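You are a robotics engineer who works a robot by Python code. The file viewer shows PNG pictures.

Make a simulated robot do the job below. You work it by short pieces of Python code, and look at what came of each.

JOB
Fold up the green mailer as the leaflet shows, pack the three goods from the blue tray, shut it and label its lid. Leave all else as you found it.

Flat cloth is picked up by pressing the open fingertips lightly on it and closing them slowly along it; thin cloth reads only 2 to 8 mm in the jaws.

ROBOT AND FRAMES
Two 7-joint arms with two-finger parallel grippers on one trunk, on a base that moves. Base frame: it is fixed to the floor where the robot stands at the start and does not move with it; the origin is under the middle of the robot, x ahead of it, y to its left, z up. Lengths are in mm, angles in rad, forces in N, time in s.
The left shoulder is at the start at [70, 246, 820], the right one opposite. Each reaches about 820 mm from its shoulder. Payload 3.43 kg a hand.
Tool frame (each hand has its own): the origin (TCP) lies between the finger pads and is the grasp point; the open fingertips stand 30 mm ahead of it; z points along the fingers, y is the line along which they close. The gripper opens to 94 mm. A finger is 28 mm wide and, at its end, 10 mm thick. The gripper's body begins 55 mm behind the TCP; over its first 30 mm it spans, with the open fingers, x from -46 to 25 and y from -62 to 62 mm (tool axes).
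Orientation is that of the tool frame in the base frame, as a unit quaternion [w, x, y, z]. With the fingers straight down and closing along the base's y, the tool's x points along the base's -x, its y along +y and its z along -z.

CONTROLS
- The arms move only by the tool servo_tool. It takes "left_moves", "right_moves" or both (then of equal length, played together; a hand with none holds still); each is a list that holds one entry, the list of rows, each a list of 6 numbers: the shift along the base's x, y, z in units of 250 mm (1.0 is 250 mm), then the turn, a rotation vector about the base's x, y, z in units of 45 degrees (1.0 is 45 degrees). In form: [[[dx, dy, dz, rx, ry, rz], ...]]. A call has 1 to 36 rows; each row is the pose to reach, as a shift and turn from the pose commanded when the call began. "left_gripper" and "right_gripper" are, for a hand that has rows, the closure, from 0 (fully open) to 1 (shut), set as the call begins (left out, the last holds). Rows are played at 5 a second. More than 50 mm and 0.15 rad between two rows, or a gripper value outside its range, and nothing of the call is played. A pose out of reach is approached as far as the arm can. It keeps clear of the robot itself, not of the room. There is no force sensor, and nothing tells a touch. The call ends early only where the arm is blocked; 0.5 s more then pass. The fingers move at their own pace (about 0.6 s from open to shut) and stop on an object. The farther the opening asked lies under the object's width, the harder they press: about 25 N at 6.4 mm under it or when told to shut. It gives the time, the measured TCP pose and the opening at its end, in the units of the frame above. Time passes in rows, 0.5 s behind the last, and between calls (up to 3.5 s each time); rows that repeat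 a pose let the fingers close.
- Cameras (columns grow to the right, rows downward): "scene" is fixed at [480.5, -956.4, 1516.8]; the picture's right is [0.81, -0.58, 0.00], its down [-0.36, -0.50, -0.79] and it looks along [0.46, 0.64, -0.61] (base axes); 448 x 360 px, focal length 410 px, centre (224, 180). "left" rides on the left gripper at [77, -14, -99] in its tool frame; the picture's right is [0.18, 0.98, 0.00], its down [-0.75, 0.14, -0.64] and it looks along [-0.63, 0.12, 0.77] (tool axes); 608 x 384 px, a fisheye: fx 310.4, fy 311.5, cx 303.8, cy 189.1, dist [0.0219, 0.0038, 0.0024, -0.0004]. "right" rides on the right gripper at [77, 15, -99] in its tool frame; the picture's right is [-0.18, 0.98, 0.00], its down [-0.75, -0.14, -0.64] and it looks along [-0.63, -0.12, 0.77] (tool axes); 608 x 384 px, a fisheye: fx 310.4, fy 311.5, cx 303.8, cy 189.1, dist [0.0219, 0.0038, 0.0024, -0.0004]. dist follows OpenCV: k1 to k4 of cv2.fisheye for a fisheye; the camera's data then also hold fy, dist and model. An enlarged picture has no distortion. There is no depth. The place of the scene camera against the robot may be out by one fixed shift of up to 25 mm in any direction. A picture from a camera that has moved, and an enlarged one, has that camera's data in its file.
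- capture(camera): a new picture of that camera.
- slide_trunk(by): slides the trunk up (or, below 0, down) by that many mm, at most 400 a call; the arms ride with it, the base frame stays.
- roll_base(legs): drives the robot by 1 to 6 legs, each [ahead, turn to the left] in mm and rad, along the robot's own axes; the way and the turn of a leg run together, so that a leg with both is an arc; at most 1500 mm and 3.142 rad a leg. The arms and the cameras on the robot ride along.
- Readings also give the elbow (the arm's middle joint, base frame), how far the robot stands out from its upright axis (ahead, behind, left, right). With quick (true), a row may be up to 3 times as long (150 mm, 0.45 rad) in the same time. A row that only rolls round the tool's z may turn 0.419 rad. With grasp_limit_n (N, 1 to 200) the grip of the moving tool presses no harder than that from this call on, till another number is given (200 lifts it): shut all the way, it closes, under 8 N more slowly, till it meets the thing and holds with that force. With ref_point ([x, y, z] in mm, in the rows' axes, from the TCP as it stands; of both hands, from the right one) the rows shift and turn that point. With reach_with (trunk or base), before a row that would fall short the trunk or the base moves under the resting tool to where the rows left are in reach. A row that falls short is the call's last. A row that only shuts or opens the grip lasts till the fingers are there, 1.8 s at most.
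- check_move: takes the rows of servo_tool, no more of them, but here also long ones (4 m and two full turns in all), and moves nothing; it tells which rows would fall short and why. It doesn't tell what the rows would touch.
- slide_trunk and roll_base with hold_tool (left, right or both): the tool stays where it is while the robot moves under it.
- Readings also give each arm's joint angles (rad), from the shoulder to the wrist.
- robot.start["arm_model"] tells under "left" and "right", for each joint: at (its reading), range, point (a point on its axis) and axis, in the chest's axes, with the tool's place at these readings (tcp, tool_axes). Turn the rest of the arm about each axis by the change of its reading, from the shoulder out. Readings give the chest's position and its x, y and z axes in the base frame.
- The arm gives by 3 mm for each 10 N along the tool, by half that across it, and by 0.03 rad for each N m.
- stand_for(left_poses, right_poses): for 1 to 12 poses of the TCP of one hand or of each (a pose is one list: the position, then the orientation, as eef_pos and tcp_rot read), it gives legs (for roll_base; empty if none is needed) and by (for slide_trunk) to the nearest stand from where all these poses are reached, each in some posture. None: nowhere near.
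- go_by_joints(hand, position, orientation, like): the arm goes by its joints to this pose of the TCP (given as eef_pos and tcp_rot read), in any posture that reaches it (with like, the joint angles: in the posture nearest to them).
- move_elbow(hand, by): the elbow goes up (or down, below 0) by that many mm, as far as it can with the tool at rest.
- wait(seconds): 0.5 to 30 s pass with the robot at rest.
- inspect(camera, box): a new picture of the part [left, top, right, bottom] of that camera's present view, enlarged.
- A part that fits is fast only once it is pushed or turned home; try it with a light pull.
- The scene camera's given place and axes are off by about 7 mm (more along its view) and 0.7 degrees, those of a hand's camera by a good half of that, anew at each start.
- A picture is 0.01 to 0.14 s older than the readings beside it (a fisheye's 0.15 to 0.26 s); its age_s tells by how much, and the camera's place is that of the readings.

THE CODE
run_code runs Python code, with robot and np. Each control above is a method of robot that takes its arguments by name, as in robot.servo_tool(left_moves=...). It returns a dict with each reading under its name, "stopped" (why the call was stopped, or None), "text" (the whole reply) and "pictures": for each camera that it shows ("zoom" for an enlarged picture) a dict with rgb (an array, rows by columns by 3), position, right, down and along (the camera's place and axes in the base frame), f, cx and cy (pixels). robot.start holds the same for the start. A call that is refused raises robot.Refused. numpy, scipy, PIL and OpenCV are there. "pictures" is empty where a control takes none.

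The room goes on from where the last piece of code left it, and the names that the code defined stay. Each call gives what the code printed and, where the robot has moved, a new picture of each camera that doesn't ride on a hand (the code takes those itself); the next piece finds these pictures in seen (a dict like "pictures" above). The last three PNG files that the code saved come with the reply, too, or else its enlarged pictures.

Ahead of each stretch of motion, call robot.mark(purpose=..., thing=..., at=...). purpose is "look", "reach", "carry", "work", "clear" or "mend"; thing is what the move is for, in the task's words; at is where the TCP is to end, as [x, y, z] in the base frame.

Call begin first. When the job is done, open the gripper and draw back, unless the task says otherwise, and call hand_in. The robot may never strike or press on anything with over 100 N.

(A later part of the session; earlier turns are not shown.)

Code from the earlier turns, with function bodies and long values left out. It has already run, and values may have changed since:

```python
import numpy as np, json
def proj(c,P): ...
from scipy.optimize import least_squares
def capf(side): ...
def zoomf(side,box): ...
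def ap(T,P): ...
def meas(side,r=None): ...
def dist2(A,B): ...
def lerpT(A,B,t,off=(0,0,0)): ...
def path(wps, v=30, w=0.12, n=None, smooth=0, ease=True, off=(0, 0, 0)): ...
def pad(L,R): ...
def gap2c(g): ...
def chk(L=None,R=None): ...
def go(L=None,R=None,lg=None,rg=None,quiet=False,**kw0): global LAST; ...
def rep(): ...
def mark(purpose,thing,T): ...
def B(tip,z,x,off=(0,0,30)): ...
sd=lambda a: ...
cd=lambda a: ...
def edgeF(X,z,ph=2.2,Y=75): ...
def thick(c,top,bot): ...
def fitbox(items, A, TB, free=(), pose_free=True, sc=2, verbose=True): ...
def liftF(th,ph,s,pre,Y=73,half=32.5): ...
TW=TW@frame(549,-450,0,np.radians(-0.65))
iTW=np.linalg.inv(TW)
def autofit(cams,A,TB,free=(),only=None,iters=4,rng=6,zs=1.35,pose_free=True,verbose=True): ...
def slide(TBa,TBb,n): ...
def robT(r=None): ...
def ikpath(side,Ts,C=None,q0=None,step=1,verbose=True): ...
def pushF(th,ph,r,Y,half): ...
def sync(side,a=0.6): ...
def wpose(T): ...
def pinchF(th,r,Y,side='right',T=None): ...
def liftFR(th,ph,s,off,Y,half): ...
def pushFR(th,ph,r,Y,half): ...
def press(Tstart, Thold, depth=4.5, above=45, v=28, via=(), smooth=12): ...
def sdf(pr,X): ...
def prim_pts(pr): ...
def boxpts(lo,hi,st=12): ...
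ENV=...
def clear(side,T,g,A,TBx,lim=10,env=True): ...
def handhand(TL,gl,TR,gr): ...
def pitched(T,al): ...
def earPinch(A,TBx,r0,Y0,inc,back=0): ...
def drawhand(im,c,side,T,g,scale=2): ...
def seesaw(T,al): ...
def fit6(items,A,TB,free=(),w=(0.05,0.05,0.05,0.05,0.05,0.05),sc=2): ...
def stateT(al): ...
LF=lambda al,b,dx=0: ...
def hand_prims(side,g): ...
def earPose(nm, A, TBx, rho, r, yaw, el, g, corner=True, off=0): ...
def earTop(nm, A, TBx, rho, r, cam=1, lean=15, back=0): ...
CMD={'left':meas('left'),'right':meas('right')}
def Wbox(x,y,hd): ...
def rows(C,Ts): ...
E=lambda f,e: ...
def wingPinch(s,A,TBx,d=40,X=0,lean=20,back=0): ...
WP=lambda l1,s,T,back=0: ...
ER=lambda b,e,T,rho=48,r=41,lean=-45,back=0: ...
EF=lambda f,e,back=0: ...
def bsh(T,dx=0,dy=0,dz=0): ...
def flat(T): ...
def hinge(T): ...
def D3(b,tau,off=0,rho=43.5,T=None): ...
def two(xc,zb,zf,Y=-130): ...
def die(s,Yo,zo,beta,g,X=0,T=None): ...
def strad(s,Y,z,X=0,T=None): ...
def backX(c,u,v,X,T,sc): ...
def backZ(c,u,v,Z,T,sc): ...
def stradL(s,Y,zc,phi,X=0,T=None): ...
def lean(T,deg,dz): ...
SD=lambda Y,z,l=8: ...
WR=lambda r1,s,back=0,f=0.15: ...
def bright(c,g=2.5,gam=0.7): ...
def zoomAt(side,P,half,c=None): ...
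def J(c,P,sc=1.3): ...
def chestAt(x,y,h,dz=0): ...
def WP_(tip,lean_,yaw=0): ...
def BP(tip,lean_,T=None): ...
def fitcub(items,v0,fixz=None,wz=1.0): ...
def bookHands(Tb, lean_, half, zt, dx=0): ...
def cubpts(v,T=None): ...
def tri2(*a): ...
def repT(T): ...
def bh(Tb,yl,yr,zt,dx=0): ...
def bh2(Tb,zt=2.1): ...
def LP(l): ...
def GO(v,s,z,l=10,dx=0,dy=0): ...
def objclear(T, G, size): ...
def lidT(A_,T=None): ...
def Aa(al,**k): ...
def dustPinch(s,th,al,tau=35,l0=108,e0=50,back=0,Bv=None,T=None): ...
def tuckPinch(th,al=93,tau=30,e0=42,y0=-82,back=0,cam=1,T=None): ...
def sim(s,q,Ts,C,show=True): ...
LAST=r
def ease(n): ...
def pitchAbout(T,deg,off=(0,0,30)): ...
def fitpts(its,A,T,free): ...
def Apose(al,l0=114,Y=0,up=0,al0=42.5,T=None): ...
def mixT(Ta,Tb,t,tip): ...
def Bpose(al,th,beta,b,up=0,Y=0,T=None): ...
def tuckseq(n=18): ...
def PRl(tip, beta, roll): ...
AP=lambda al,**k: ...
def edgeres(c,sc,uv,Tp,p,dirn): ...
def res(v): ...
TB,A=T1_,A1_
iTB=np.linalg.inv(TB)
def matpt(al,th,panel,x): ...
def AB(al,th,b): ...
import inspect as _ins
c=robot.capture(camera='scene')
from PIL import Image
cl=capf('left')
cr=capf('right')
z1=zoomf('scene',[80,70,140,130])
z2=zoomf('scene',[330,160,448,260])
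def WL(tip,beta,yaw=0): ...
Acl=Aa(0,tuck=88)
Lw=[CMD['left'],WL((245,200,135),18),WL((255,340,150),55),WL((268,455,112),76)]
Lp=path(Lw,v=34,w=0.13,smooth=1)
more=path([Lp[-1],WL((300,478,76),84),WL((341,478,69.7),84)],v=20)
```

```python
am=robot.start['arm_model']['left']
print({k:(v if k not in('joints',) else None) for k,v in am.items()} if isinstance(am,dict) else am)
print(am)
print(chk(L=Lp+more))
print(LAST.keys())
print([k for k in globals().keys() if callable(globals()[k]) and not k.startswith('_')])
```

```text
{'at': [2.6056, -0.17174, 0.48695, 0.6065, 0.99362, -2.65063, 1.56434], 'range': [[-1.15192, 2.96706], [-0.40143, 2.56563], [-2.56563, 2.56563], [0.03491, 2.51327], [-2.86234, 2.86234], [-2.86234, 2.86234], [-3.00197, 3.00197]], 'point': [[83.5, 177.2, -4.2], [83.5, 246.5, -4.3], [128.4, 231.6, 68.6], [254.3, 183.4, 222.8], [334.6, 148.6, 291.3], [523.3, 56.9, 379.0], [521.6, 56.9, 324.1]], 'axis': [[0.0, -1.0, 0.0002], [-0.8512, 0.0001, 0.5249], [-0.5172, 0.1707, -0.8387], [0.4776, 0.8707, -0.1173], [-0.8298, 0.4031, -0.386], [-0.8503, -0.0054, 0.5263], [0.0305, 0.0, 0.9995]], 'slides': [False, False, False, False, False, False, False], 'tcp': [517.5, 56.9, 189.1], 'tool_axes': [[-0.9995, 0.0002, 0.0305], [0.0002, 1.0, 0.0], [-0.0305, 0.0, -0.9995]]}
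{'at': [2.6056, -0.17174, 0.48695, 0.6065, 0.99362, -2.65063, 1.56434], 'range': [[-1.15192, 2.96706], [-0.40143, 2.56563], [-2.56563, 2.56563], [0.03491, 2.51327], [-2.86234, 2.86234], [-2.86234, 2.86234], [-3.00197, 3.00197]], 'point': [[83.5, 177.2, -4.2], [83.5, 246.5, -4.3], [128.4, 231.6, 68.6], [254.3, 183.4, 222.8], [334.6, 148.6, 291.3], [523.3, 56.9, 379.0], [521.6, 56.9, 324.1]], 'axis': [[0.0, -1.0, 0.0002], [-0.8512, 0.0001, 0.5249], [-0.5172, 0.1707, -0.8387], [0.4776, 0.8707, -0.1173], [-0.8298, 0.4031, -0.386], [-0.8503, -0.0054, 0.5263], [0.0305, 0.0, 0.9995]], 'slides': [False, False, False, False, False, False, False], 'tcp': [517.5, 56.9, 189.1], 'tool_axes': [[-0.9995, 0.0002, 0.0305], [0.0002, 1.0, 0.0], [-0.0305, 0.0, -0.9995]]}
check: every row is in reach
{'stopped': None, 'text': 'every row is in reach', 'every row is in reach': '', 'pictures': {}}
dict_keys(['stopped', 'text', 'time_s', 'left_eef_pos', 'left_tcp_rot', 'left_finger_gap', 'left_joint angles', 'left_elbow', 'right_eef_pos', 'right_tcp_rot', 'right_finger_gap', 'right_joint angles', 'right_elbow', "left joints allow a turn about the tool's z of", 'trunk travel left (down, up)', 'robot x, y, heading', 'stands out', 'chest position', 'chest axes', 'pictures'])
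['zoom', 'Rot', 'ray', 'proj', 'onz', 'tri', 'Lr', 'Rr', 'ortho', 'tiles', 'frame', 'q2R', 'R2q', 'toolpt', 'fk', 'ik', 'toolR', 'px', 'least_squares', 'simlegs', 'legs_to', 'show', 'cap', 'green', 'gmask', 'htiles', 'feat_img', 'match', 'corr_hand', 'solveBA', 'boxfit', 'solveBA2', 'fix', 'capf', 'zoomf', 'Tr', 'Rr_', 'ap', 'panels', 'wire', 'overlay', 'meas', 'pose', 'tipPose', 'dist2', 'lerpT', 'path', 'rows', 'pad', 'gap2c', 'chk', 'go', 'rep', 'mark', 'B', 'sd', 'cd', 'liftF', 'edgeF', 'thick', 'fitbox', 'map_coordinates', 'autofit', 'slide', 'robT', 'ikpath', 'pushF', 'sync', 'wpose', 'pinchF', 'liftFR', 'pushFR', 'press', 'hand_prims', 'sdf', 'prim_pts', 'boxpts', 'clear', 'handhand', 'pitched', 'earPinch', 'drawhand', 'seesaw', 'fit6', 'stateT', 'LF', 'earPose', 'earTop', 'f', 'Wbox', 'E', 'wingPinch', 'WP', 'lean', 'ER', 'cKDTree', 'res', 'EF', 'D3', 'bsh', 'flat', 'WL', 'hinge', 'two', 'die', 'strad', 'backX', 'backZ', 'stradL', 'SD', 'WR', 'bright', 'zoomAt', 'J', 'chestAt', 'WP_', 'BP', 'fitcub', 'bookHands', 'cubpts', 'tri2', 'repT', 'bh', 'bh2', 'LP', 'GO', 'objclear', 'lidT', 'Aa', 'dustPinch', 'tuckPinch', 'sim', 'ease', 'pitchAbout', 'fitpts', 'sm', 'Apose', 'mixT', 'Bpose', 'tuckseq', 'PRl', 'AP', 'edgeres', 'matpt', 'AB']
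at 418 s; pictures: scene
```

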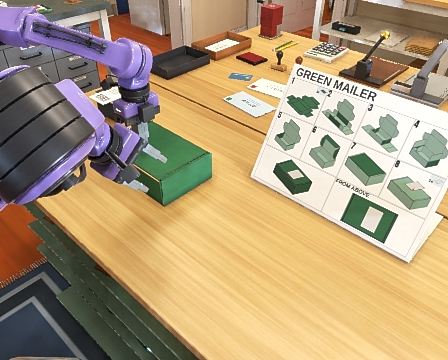

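```python
from scipy.spatial.transform import Rotation as _R
def chestT():
    C=np.eye(4); C[:3,3]=LAST['chest position']; C[:3,:3]=np.array(LAST['chest axes']).reshape(3,3).T; return C
print(LAST['chest position'],LAST['chest axes'],LAST['trunk travel left (down, up)'],LAST['left_elbow'],LAST['right_elbow'])
def fkall(side,q,C):
    am=robot.start['arm_model'][side]
    M=np.eye(4); pts=[]
    for i in range(7):
        p=np.array(am['point'][i]); a=np.array(am['axis'][i]); a=a/np.linalg.norm(a)
        pts.append((C@M@np.r_[p,1])[:3])
        R=_R.from_rotvec(a*(q[i]-am['at'][i])).as_matrix(); D=np.eye(4); D[:3,:3]=R; D[:3,3]=p-R@p
        M=M@D
    T0=np.eye(4); T0[:3,:3]=np.array(am['tool_axes']).T; T0[:3,3]=am['tcp']
    return C@M@T0,np.array(pts)
C=chestT()
qL=np.array(LAST['left_joint angles']); T,p=fkall('left',qL,C); print(iTW@T); print(ap(iTW,p))
def iks(side,Tg,C,q0,w=0.0):
    rg=np.array(robot.start['arm_model'][side]['range'])
    def f(q):
        T,_=fkall(side,q,C)
        return np.r_[T[:3,3]-Tg[:3,3],200*_R.from_matrix(T[:3,:3]@Tg[:3,:3].T).as_rotvec(),0.05*(q-q0)]
    r=least_squares(f,np.clip(q0,rg[:,0]+.02,rg[:,1]-.02),bounds=(rg[:,0]+.01,rg[:,1]-.01))
    return r.x,np.linalg.norm(r.fun[:6])
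rg=np.array(robot.start['arm_model']['left']['range'])
rs=np.random.RandomState(0)
for nm,Tg in [('grasp',WL((341,478,69.7),84)),('place',WL((237.6,120.5,88),82))]:
    sol=[]
    for k in range(60):
        q,e=iks('left',Tg,C,rs.uniform(rg[:,0],rg[:,1]))
        if e<0.5: sol.append((q,ap(iTW,fkall('left',q,C)[1])))
    sol.sort(key=lambda s:(np.sign(s[0][5]),s[1][3][2]))
    print(nm)
    for q,p in sol[::2]: print(q,'elb',p[3].round(0))
```

```text
[302.8, -207.8, 1131.9] [[0.9902, 0.1398, 0.0], [-0.1398, 0.9902, 0.0001], [0.0, -0.0001, 1.0]] [-706.0, 134.0] [609.7, 94.2, 1224.9] [539.8, -617.0, 1319.0]
[[  0.01   1.    -0.02 252.45]
 [  1.    -0.01   0.   145.59]
 [  0.    -0.02  -1.   111.05]
 [  0.     0.     0.     1.  ]]
[[-204.01  354.33  266.72]
 [-200.42  423.54  266.64]
 [-119.81  430.86  298.28]
 [  74.63  420.95  361.91]
 [ 149.38  339.39  351.38]
 [ 255.81  144.85  301.01]
 [ 254.82  145.07  246.09]]
grasp
[ 2.22 -0.01 -0.22  2.07 -2.76 -1.6   2.24] elb [ 50. 415. 415.]
[ 2.25  0.18 -0.13  2.07 -2.85 -1.57  2.05] elb [ 44. 467. 419.]
[ 2.25  0.18 -0.13  2.07 -2.85 -1.57  2.05] elb [ 44. 467. 419.]
[ 0.21  1.18  2.56  2.07 -0.72  0.86  2.98] elb [-139.  682.  148.]
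[ 0.22  1.19  2.54  2.07 -0.73  0.86  2.99] elb [-138.  683.  150.]
[ 1.61  1.3   1.    2.07 -0.81  1.09 -2.92] elb [-83. 690. 253.]
[ 1.82  1.25  0.77  2.07 -0.82  1.13 -2.85] elb [-73. 685. 271.]
[ 2.09 -0.39 -0.43  2.07 -0.38  1.6  -1.49] elb [ 46. 311. 374.]
[ 2.09 -0.39 -0.43  2.07 -0.38  1.6  -1.49] elb [ 46. 311. 374.]
[ 2.27  0.39 -0.04  2.07 -0.7   1.52 -2.18] elb [ 31. 523. 413.]
place
[-0.14 -0.32  2.39  1.94  2.13 -0.99 -0.52] elb [-227.  314.   -1.]
[ 0.5   0.15  1.98  1.94  2.85 -1.75  0.12] elb [-55. 431.  15.]
[ 1.    0.26  1.59  1.94 -2.85 -2.13  0.68] elb [ 42. 455. 108.]
[ 1.52  0.16  1.19  1.94 -2.28 -2.29  1.23] elb [ 89. 427. 236.]
[ 1.88 -0.05  0.93  1.94 -1.98 -2.16  1.51] elb [ 78. 372. 333.]
[ 2.   -0.14  0.86  1.94 -1.91 -2.07  1.57] elb [ 64. 348. 362.]
[ 2.07 -0.2   0.82  1.94 -1.87 -2.    1.6 ] elb [ 52. 331. 378.]
[ 2.26 -0.39  0.73  1.94 -1.79 -1.78  1.68] elb [  9. 284. 412.]
[ 0.78  0.23  1.77  1.94 -1.28  1.98  2.26] elb [  4. 451.  61.]
[ 1.77  0.03  1.01  1.94 -0.5   2.22  2.99] elb [ 87. 393. 304.]
[ 1.98 -0.12  0.87  1.94 -0.19  2.08 -2.99] elb [ 66. 351. 358.]
[ 2.13 -0.26  0.79  1.94  0.05  1.93 -2.77] elb [ 40. 316. 391.]
[ 2.25 -0.38  0.73  1.94  0.22  1.8  -2.6 ] elb [ 13. 287. 410.]
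[ 2.26 -0.39  0.73  1.94  0.24  1.78 -2.58] elb [  9. 284. 412.]
[ 2.26 -0.39  0.73  1.94  0.24  1.78 -2.58] elb [  9. 284. 412.]
[ 2.26 -0.39  0.73  1.94  0.24  1.78 -2.58] elb [  9. 284. 412.]
[ 2.26 -0.39  0.73  1.94  0.24  1.78 -2.58] elb [  9. 284. 412.]
at 418 s; pictures: none, as the robot has not moved
```

```python
def best(side,Tg,C,q0):
    rg=np.array(robot.start['arm_model'][side]['range'])
    def f(q):
        T,_=fkall(side,q,C)
        m=np.minimum(q-rg[:,0],rg[:,1]-q)
        return np.r_[T[:3,3]-Tg[:3,3],200*_R.from_matrix(T[:3,:3]@Tg[:3,:3].T).as_rotvec(),0.02*(q-q0),2*np.maximum(0,0.5-m)]
    r=least_squares(f,np.clip(q0,rg[:,0]+.02,rg[:,1]-.02),bounds=(rg[:,0]+.01,rg[:,1]-.01))
    q=r.x; return q,np.linalg.norm(r.fun[:6]),np.minimum(q-rg[:,0],rg[:,1]-q).min()
for yaw in [10,0,-10,-20,-30]:
  for nm,tip,b in [('pre',(290,478,80),84),('grasp',(341,478,69.7),84),('lift',(325,478,110),84),('mid',(280,300,130),82),('place',(237.6,120.5,88),82),('back',(205,120.5,90),82)]:
    q,e,m=best('left',WL(tip,b,yaw),C,np.array([2.2,0,0,2.07,-2.6,-1.6,2.0]))
    print(yaw,nm,q,round(e,1),round(m,2),ap(iTW,fkall('left',q,C)[1])[3].round(0))
```

```text
10 pre [ 2.31  0.05 -0.08  2.27 -2.48 -1.72  2.12] 0.0 0.25 [ 36. 429. 436.]
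10 grasp [ 2.24  0.04 -0.08  2.08 -2.53 -1.57  2.05] 0.0 0.33 [ 48. 424. 419.]
10 lift [ 2.4   0.04 -0.09  2.2  -2.56 -1.52  2.02] 0.0 0.3 [ 20. 427. 456.]
10 mid [ 2.36  0.1   0.53  2.24 -2.01 -1.8   1.65] 0.0 0.28 [ 25. 425. 451.]
10 place [ 1.69 -0.05  1.07  1.81 -1.81 -2.47  1.58] 0.0 0.35 [ 85. 369. 283.]
10 back [ 1.85 -0.16  0.99  1.88 -1.56 -2.5   1.78] 0.0 0.24 [ 72. 337. 324.]
0 pre [ 2.27 -0.07 -0.25  2.26 -2.67 -1.77  2.35] 0.0 0.19 [ 41. 399. 428.]
0 grasp [ 2.2  -0.08 -0.25  2.07 -2.72 -1.61  2.31] 0.0 0.14 [ 51. 395. 410.]
0 lift [ 2.36 -0.08 -0.25  2.2  -2.78 -1.57  2.28] 0.0 0.08 [ 25. 397. 449.]
0 mid [ 2.44  0.1   0.41  2.31 -2.3  -1.64  1.68] 0.0 0.2 [ 11. 429. 466.]
0 place [ 1.66  0.1   1.09  1.94 -2.16 -2.27  1.34] 0.0 0.5 [ 90. 410. 273.]
0 back [ 1.69  0.05  1.07  2.02 -1.98 -2.43  1.52] 0.0 0.44 [ 89. 396. 283.]
-10 pre [ 2.19 -0.15 -0.41  2.22 -2.8  -1.9   2.59] 0.0 0.06 [ 50. 378. 408.]
-10 grasp [ 2.12 -0.18 -0.43  2.03 -2.83 -1.74  2.57] 0.0 0.03 [ 59. 371. 388.]
-10 lift [ 2.23 -0.26 -0.47  2.16 -2.85 -1.74  2.65] 0.0 0.01 [ 38. 348. 415.]
-10 mid [ 2.5   0.05  0.27  2.35 -2.61 -1.52  1.8 ] 0.0 0.16 [ -1. 420. 479.]
-10 place [ 1.86  0.1   0.92  2.05 -2.3  -1.98  1.34] 0.0 0.46 [ 84. 414. 328.]
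-10 back [ 1.82  0.1   0.96  2.12 -2.22 -2.14  1.4 ] 0.0 0.39 [ 86. 413. 318.]
-20 pre [ 2.09 -0.2  -0.56  2.14 -2.85 -2.08  2.81] 0.0 0.01 [ 61. 368. 382.]
-20 grasp [ 1.99 -0.25 -0.6   1.96 -2.85 -1.93  2.84] 0.0 0.01 [ 68. 355. 356.]
-20 lift [ 2.08 -0.33 -0.66  2.08 -2.85 -1.97  2.94] 0.0 0.01 [ 53. 334. 379.]
-20 mid [ 2.55 -0.18  0.07  2.35 -2.85 -1.52  2.14] 0.0 0.01 [-17. 361. 483.]
-20 place [ 2.07  0.04  0.73  2.12 -2.47 -1.72  1.44] 0.0 0.39 [ 66. 400. 383.]
-20 back [ 2.03  0.06  0.79  2.2  -2.41 -1.86  1.44] 0.0 0.31 [ 71. 407. 371.]
-30 pre [ 1.99 -0.19 -0.67  2.04 -2.85 -2.28  2.99] 2.8 0.01 [ 71. 372. 358.]
-30 grasp [ 1.9  -0.22 -0.71  1.85 -2.85 -2.12  2.99] 5.1 0.01 [ 77. 364. 333.]
-30 lift [ 2.02 -0.26 -0.7   1.99 -2.85 -2.16  2.99] 13.8 0.01 [ 65. 355. 365.]
-30 mid [ 2.46 -0.39 -0.09  2.31 -2.85 -1.76  2.49] 15.3 0.01 [-11. 305. 454.]
-30 place [ 2.22 -0.05  0.57  2.16 -2.7  -1.54  1.6 ] 0.0 0.16 [ 44. 381. 418.]
-30 back [ 2.21 -0.03  0.62  2.25 -2.63 -1.65  1.59] 0.0 0.23 [ 46. 385. 417.]
at 418 s; pictures: none, as the robot has not moved
```

```python
def HL(tip,pitch,yaw=6,F=None):
    # jaws vertical, camera left; yaw about the label normal, then pitch (down) about the frame's Y
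    F=TW if F is None else F
    R0=np.array([[0,0,1.],[1,0,0],[0,1,0]])
    R=_R.from_euler('y',pitch,degrees=True).as_matrix()@_R.from_euler('z',yaw,degrees=True).as_matrix()@R0
    T=np.eye(4); T[:3,:3]=R; T[:3,3]=np.array(tip,float)-30*R[:,2]
    return F@T
print(iTW@HL((0,0,0),6,0)); print(iTW@WL((0,0,0),84))
Lw=[CMD['left'],WL((252,200,135),18,2),WL((280,335,152),52,6),HL((285,462,112),14)]
Lp=path(Lw,v=34,w=0.13,smooth=1)
print(len(Lp))
for T in Lp: print(ap(iTW@T,np.array([[0,0,30.]]))[0].round(0), clear('left',T,40,Acl,TB,lim=25), round(handhand(T,40,CMD['right'],60)))
r=chk(L=Lp)
print(gap2c(40))
```

```text
[[  0.     0.1    0.99 -29.84]
 [  1.     0.     0.     0.  ]
 [  0.     0.99  -0.1    3.14]
 [  0.     0.     0.     1.  ]]
[[  0.     0.1    0.99 -29.84]
 [  1.     0.     0.     0.  ]
 [  0.     0.99  -0.1    3.14]
 [  0.     0.     0.     1.  ]]
14
[244. 159. 103.] {'f-|lid': 23} 114
[247. 174. 115.] {} 125
[250. 190. 127.] {} 135
[254. 211. 136.] {} 147
[260. 236. 139.] {} 162
[266. 263. 142.] {} 176
[271. 290. 145.] {} 192
[277. 318. 149.] {} 211
[281. 346. 149.] {} 232
[282. 373. 140.] {} 258
[283. 398. 132.] {} 281
[284. 421. 125.] {} 304
[285. 442. 118.] {} 324
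[285. 462. 112.] {} 345
check: every row is in reach
0.574468085106383
at 418 s; pictures: scene
```

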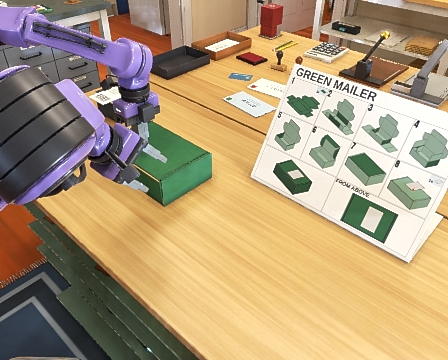

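```python
mark('reach','label',HL((341,478,69.7),6))
r=go(L=Lp,lg=40)
print(r['text'][:600] if isinstance(r,dict) else r)
```

```text
left tip(box) [  6.66 321.26 109.67] err [ 0.55 -0.32  0.38] deg [ 0.43  0.07 -0.12] gap 39.9 q [ 2.29  1.2   0.44  2.33 -2.86 -1.31  0.77]
  right tip(box) [-119.95 -152.88  136.  ] err [ 0.07 -2.98  1.02] deg [0.15 0.05 0.12] gap 60.0 q [ 2.75  0.76  0.58  2.48 -1.61 -1.02  0.32]
time_s: 421.0
left_eef_pos: [792.8, 169.9, 980.6]
left_tcp_rot: [0.357, 0.478, 0.626, 0.502]
left_finger_gap: 39.9
left_joint angles: [2.285, 1.199, 0.442, 2.325, -2.864, -1.314, 0.768]
left_elbow: [407.2, 319.7, 1181.9]
right_eef_pos: [764.8, -314.5, 1022.7]
right_tcp_rot: [-0.264, 0.724, -0.6, 0.217]
right_finger_gap: 60.0
right_joint angles: [2.751, 0.756, 0.578, 2.478, -1.611, -1.021, 0.323]
right_elbow: [539.9, -612.1, 1322.8]
left joints allow a turn about the tool's z of: [3.491, -2.269]
trunk travel left (down, up): [-706.0, 134.0]
robot x, y, heading: [302.4, -209.4, 0.137]
stands out
at 421 s; pictures: scene
```

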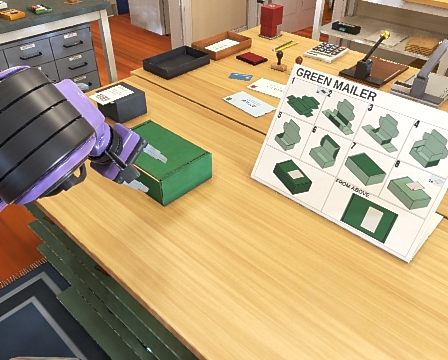

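```python
cl=capf('left')
Image.fromarray(cl['rgb']).resize((1216,768),Image.LANCZOS).save('a.png')
LC=np.array([[323.5,439.7,69.7],[323,516.8,69.7],[438.5,516,69.7],[439,438.8,69.7]])
print(np.array([proj(cl,p) for p in ap(TW,LC)]))
z1=zoomf('scene',[84,72,152,126])
im=Image.fromarray(z1['rgb']); print(im.size); im.resize((im.size[0]*2,im.size[1]*2),Image.LANCZOS).save('b.png')
print(2*np.array([proj(z1,p) for p in ap(TW,LC)]))
```

```text
[[[243.7  133.79]]

 [[257.41  15.06]]

 [[302.37  16.5 ]]

 [[289.08  93.87]]]
(448, 360)
[[[260.47 440.06]]

 [[ 71.1  335.35]]

 [[481.56 183.95]]

 [[674.58 278.57]]]
at 421 s; pictures: a.png, b.png
```

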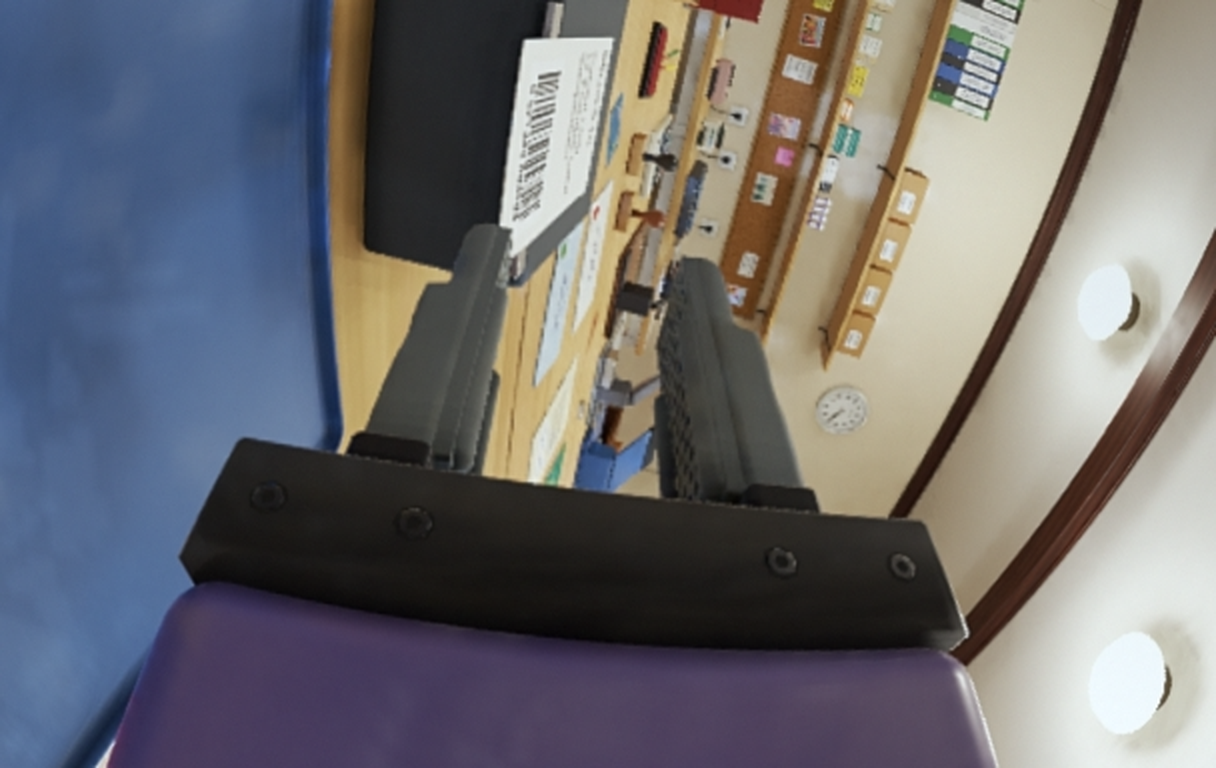

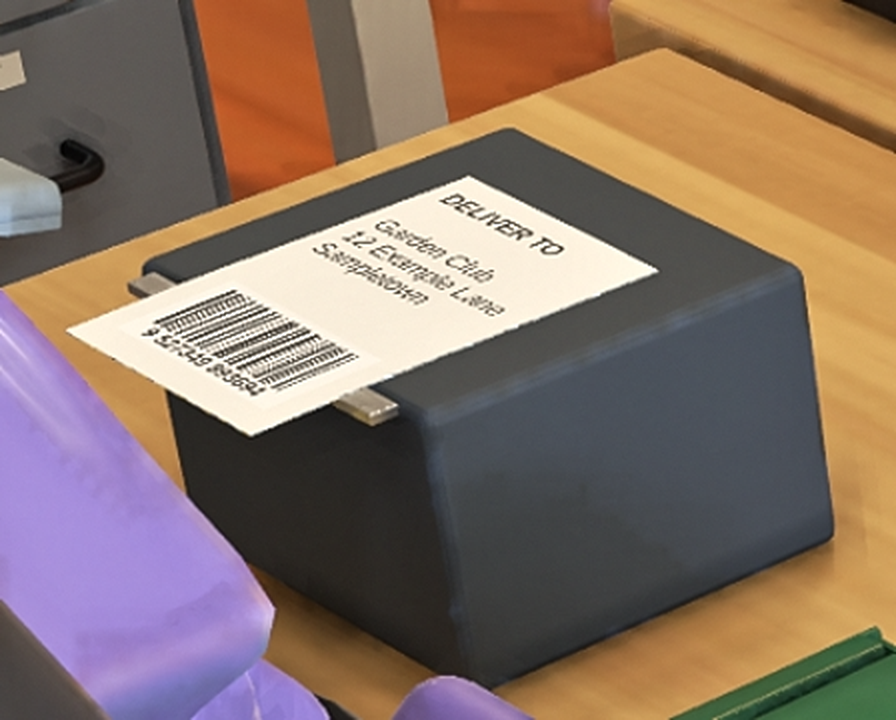

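```python
zl=zoomf('left',[210,0,380,160])
im=Image.fromarray(zl['rgb']); print(im.size); im=im.resize((im.size[0]*2,im.size[1]*2),Image.LANCZOS)
from PIL import ImageDraw
d=ImageDraw.Draw(im)
def P2(c,P): return np.array([np.array(proj(c,p)).ravel() for p in np.atleast_2d(P)])
TLm=meas('left')
for u,v in 2*P2(zl,ap(TW,LC))+0.5: d.ellipse([u-3,v-3,u+3,v+3],outline=(255,0,0))
fp=np.array([[sx*14,sy*y,30] for sx in(1,-1) for sy in(1,-1) for y in (20,30)],float)
for u,v in 2*P2(zl,ap(TLm,fp))+0.5: d.ellipse([u-3,v-3,u+3,v+3],outline=(0,255,0))
im.save('a.png')
```

```text
(608, 608)
at 421 s; pictures: a.png
```

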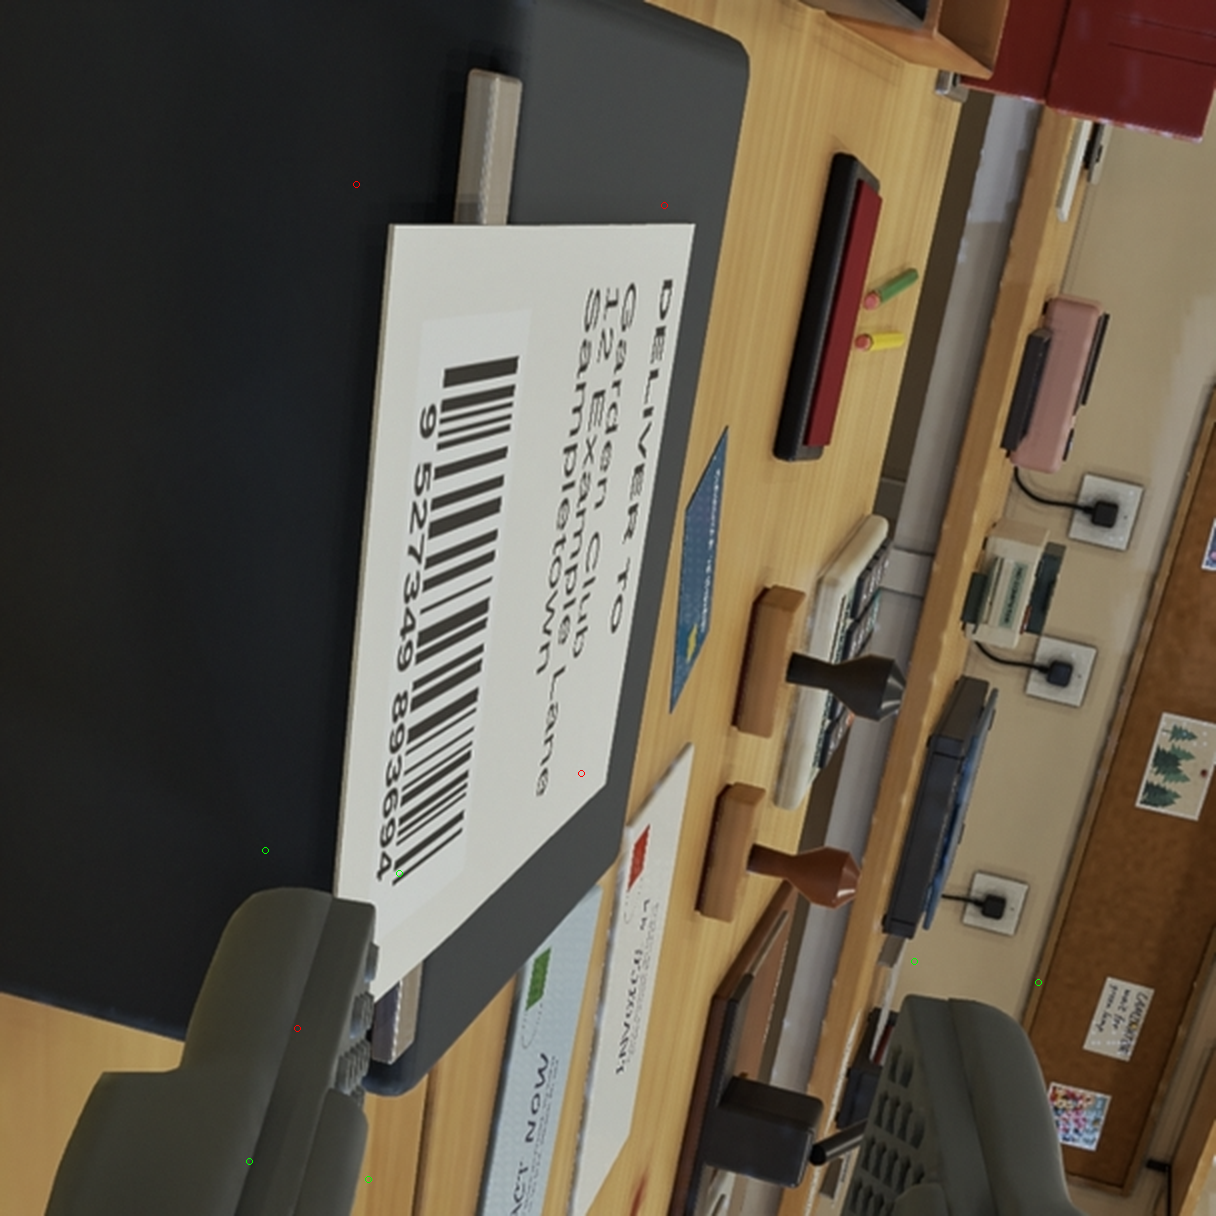

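```python
def labT(p): 
    T=np.eye(4); T[:3,:3]=_R.from_euler('z',p[3],degrees=True).as_matrix(); T[:3,3]=p[:3]; return T
def lineres(a,b,p):
    d=(b-a)/np.linalg.norm(b-a); return d[0]*(p[1]-a[1])-d[1]*(p[0]-a[0])
for Ld,Wd in [(114,76),(115,77),(116,77.5)]:
    LCl=np.array([[-Ld/2,-Wd/2,0],[-Ld/2,Wd/2,0],[Ld/2,Wd/2,0],[Ld/2,-Wd/2,0]])
    def f(p):
        uv=2*P2(zl,ap(TW@labT(p),LCl))+0.5
        return np.r_[uv[1]-[394,224],uv[2]-[694,224],uv[3]-[606,784],lineres(uv[0],uv[1],np.array([338,893])),lineres(uv[0],uv[3],np.array([376,993]))]
    r=least_squares(f,[381,478,70,0]); print(Ld,Wd,r.x,r.fun, 'front',r.x[0]-Ld/2)
print(tri2((zl,2,394,224),(z1,2,66,330)),tri2((zl,2,694,224),(z1,2,469,176)),tri2((zl,2,606,784),(z1,2,658,270)))
pl=r.x
print('bar',backZ(zl,470,70,pl[2]-1,TW,2),backZ(zl,520,78,pl[2]-1,TW,2))
print(chk(L=path([CMD['left'],HL((305,476,78),7),HL((341,476,74),6)],v=15)))
```

```text
114 76 [380.34 476.65  73.33  -0.02] [ 2.08 -1.67 -6.94 -1.35 -5.39 -1.02 -2.91 -5.34] front 323.3379732724794
115 77 [383.21 476.03  72.52   0.01] [ 2.38 -1.65 -7.48 -1.82 -5.92 -0.65 -3.26 -5.45] front 325.71052596276735
116 77.5 [384.87 475.69  72.09  -0.01] [ 2.23 -1.66 -7.21 -1.58 -5.66 -0.84 -3.08 -5.39] front 326.86746344775503
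(array([320.9, 514.4,  73.4]), array([0.7, 0.7])) (array([434.3, 514.5,  74.4]), array([0.7, 0.7])) (array([434.9, 439. ,  74.1]), array([0.8, 0.8]))
bar [346.07 526.3   71.09] [361.77 526.52  71.09]
check: every row is in reach
{'stopped': None, 'text': 'every row is in reach', 'every row is in reach': '', 'pictures': {}}
at 421 s; pictures: scene
```

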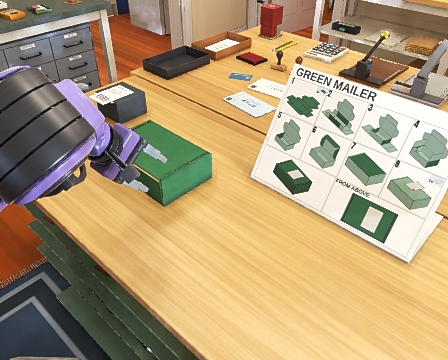

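```python
Gl=HL((338,476.7,75),5)
Lp=path([CMD['left'],HL((298,475,84),7),HL((316,476.7,76),5),Gl],v=13,w=0.06,smooth=1)
for T in Lp: print(ap(iTW@T,np.array([[0,0,30.]]))[0].round(0), clear('left',T,40,Acl,TB,lim=14))
mark('reach','label',Gl)
r=go(L=Lp)
print(LAST['left_elbow'],LAST['time_s'],LAST['stopped'])
cl=capf('left')
Image.fromarray(cl['rgb']).resize((1216,768),Image.LANCZOS).save('a.png')
zl=zoomf('left',[210,40,390,220])
im=Image.fromarray(zl['rgb']); im=im.resize((im.size[0]*2,im.size[1]*2),Image.LANCZOS); im.save('b.png')
z1=zoomf('scene',[70,72,138,126])
im=Image.fromarray(z1['rgb']); im.resize((im.size[0]*2,im.size[1]*2),Image.LANCZOS).save('c.png')
```

```text
[288. 465. 106.] {}
[291. 468.  99.] {}
[295. 472.  91.] {}
[301. 475.  83.] {}
[311. 476.  78.] {}
[321. 477.  76.] {'body|tray': 14}
[330. 477.  75.] {'body|tray': 13}
[338. 477.  75.] {'body|tray': 14}
  left tip(box) [ 58.77 337.18  73.61] err [-0.24  0.6   1.4 ] deg [ 0.28  0.21 -0.2 ] gap 39.9 q [ 2.22  0.47  0.08  2.04 -2.83 -1.54  1.68]
  right tip(box) [-120.   -152.57  135.9 ] err [ 0.03 -2.67  0.92] deg [0.15 0.05 0.12] gap 60.0 q [ 2.75  0.76  0.58  2.48 -1.61 -1.02  0.33]
[541.8, 206.5, 1258.9] 423.0 None
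at 423 s; pictures: scene, a.png, b.png, c.png
```

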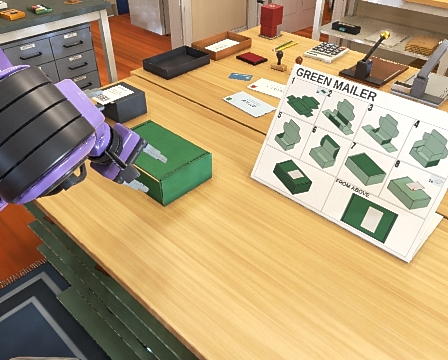

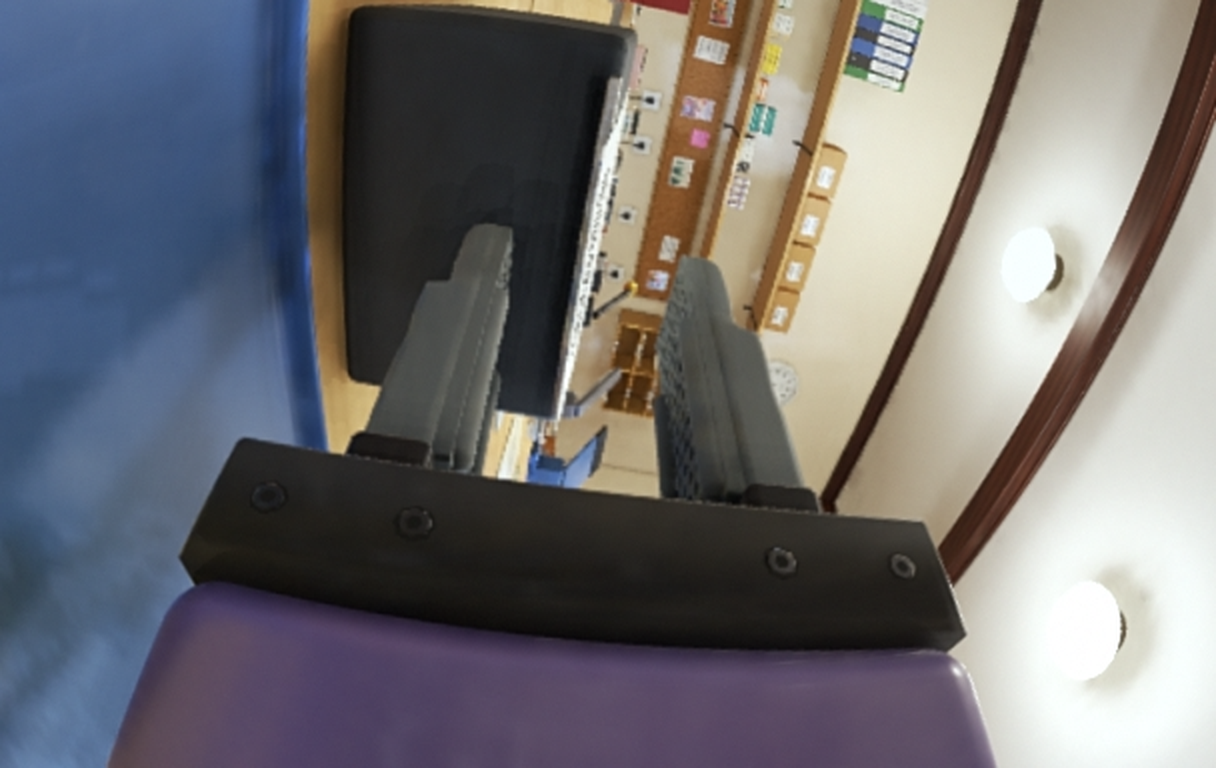

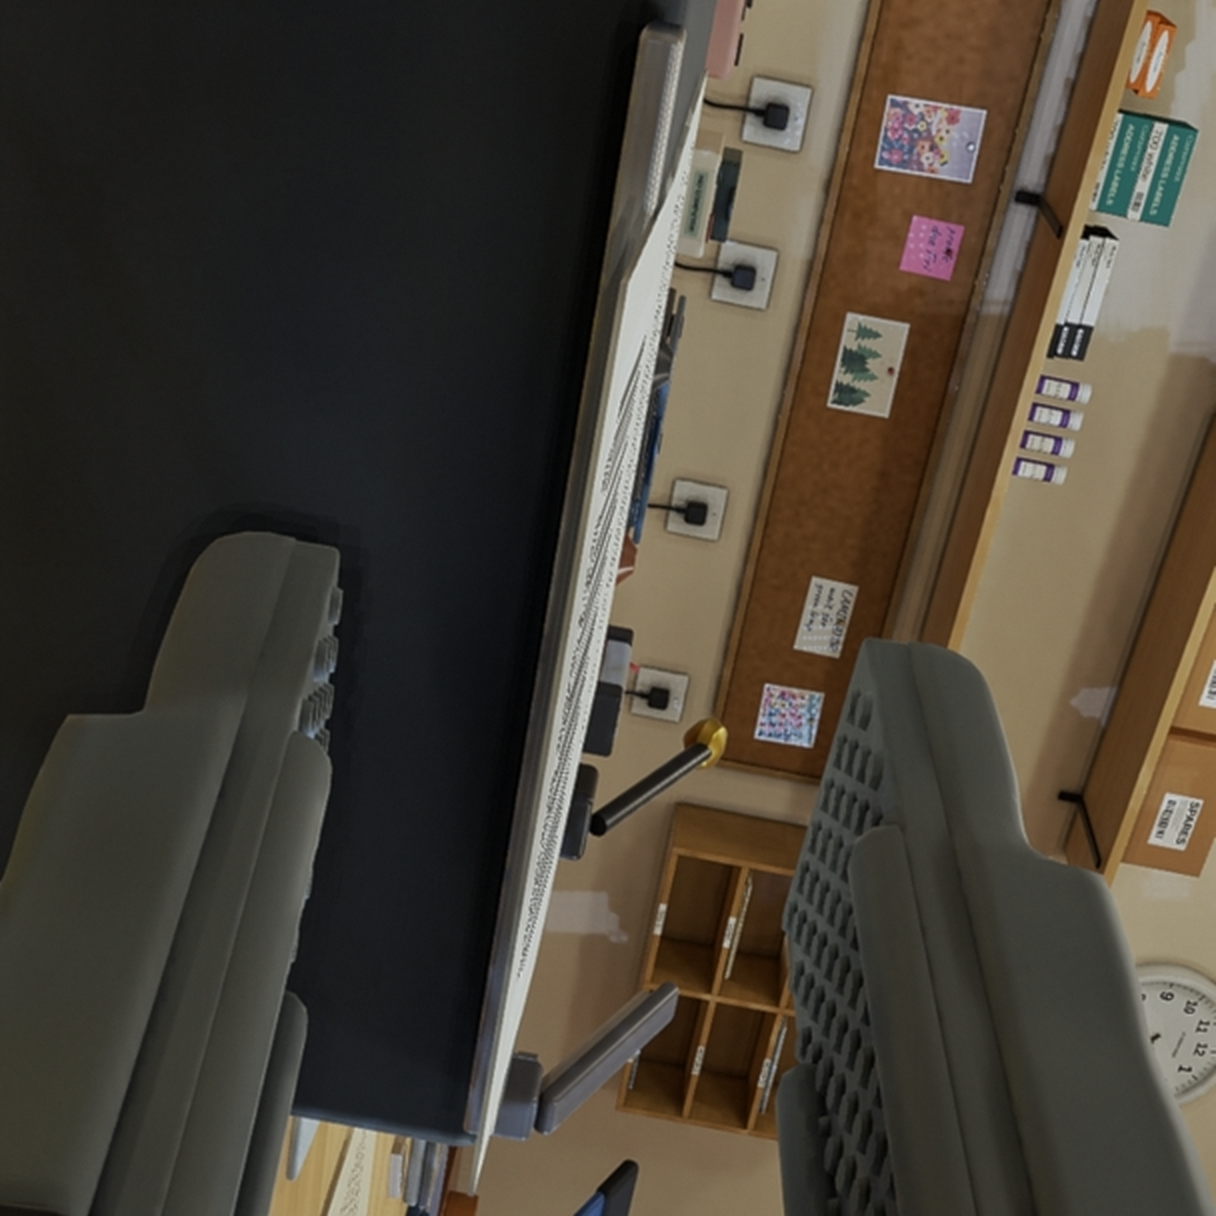

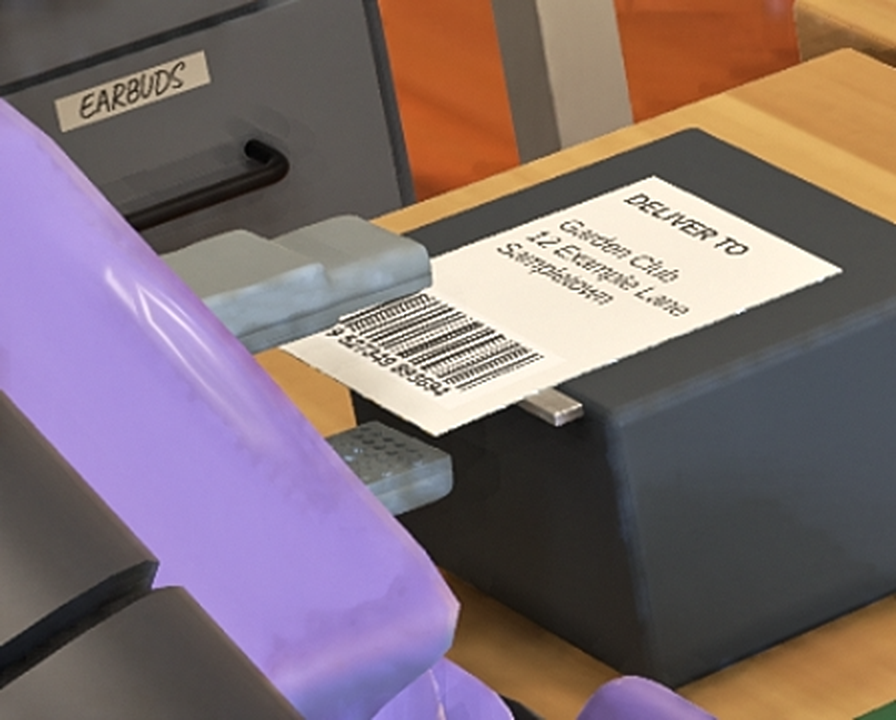

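```python
G2=HL((339,476.7,74.5),3.5)
mark('reach','label',G2)
r=go(L=[G2],lg=0)
print(LAST['left_finger_gap'])
Tg_meas=meas('left')
Up=HL((337,476.7,100),8)
mark('carry','label',Up)
Lp=[lerpT(G2,Up,t,(0,0,30)) for t in (0.08,0.22,0.42,0.65,0.86,1.0)]
r=go(L=Lp)
print(LAST['left_elbow'],LAST['time_s'],LAST['stopped'])
cl=capf('left')
Image.fromarray(cl['rgb']).resize((1216,768),Image.LANCZOS).save('a.png')
zl=zoomf('left',[200,20,400,220])
im=Image.fromarray(zl['rgb']); im=im.resize((im.size[0]*2,im.size[1]*2),Image.LANCZOS); im.save('b.png')
z1=zoomf('scene',[70,66,138,120])
im=Image.fromarray(z1['rgb']); im.resize((im.size[0]*2,im.size[1]*2),Image.LANCZOS).save('c.png')
```

```text
left tip(box) [ 57.67 336.4   72.72] err [-2.35 -0.2   0.88] deg [ 0.15 -0.07 -0.15] gap 0.3 q [ 2.19  0.45  0.08  2.03 -2.82 -1.59  1.73]
  right tip(box) [-120.56 -152.9   136.12] err [-0.56 -3.07  1.12] deg [0.32 0.01 0.1 ] gap 60.0 q [ 2.75  0.76  0.58  2.48 -1.61 -1.02  0.32]
0.3
  left tip(box) [ 58.06 336.93  98.91] err [0.04 0.41 1.65] deg [ 0.16  0.09 -0.28] gap 0.4 q [ 2.35  0.34 -0.    2.1  -2.8  -1.42  1.73]
  right tip(box) [-120.08 -152.57  136.01] err [-0.07 -2.65  1.02] deg [0.17 0.02 0.05] gap 60.0 q [ 2.75  0.75  0.58  2.48 -1.62 -1.02  0.33]
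[537.6, 170.3, 1298.6] 425.5 None
at 426 s; pictures: scene, a.png, b.png, c.png
```

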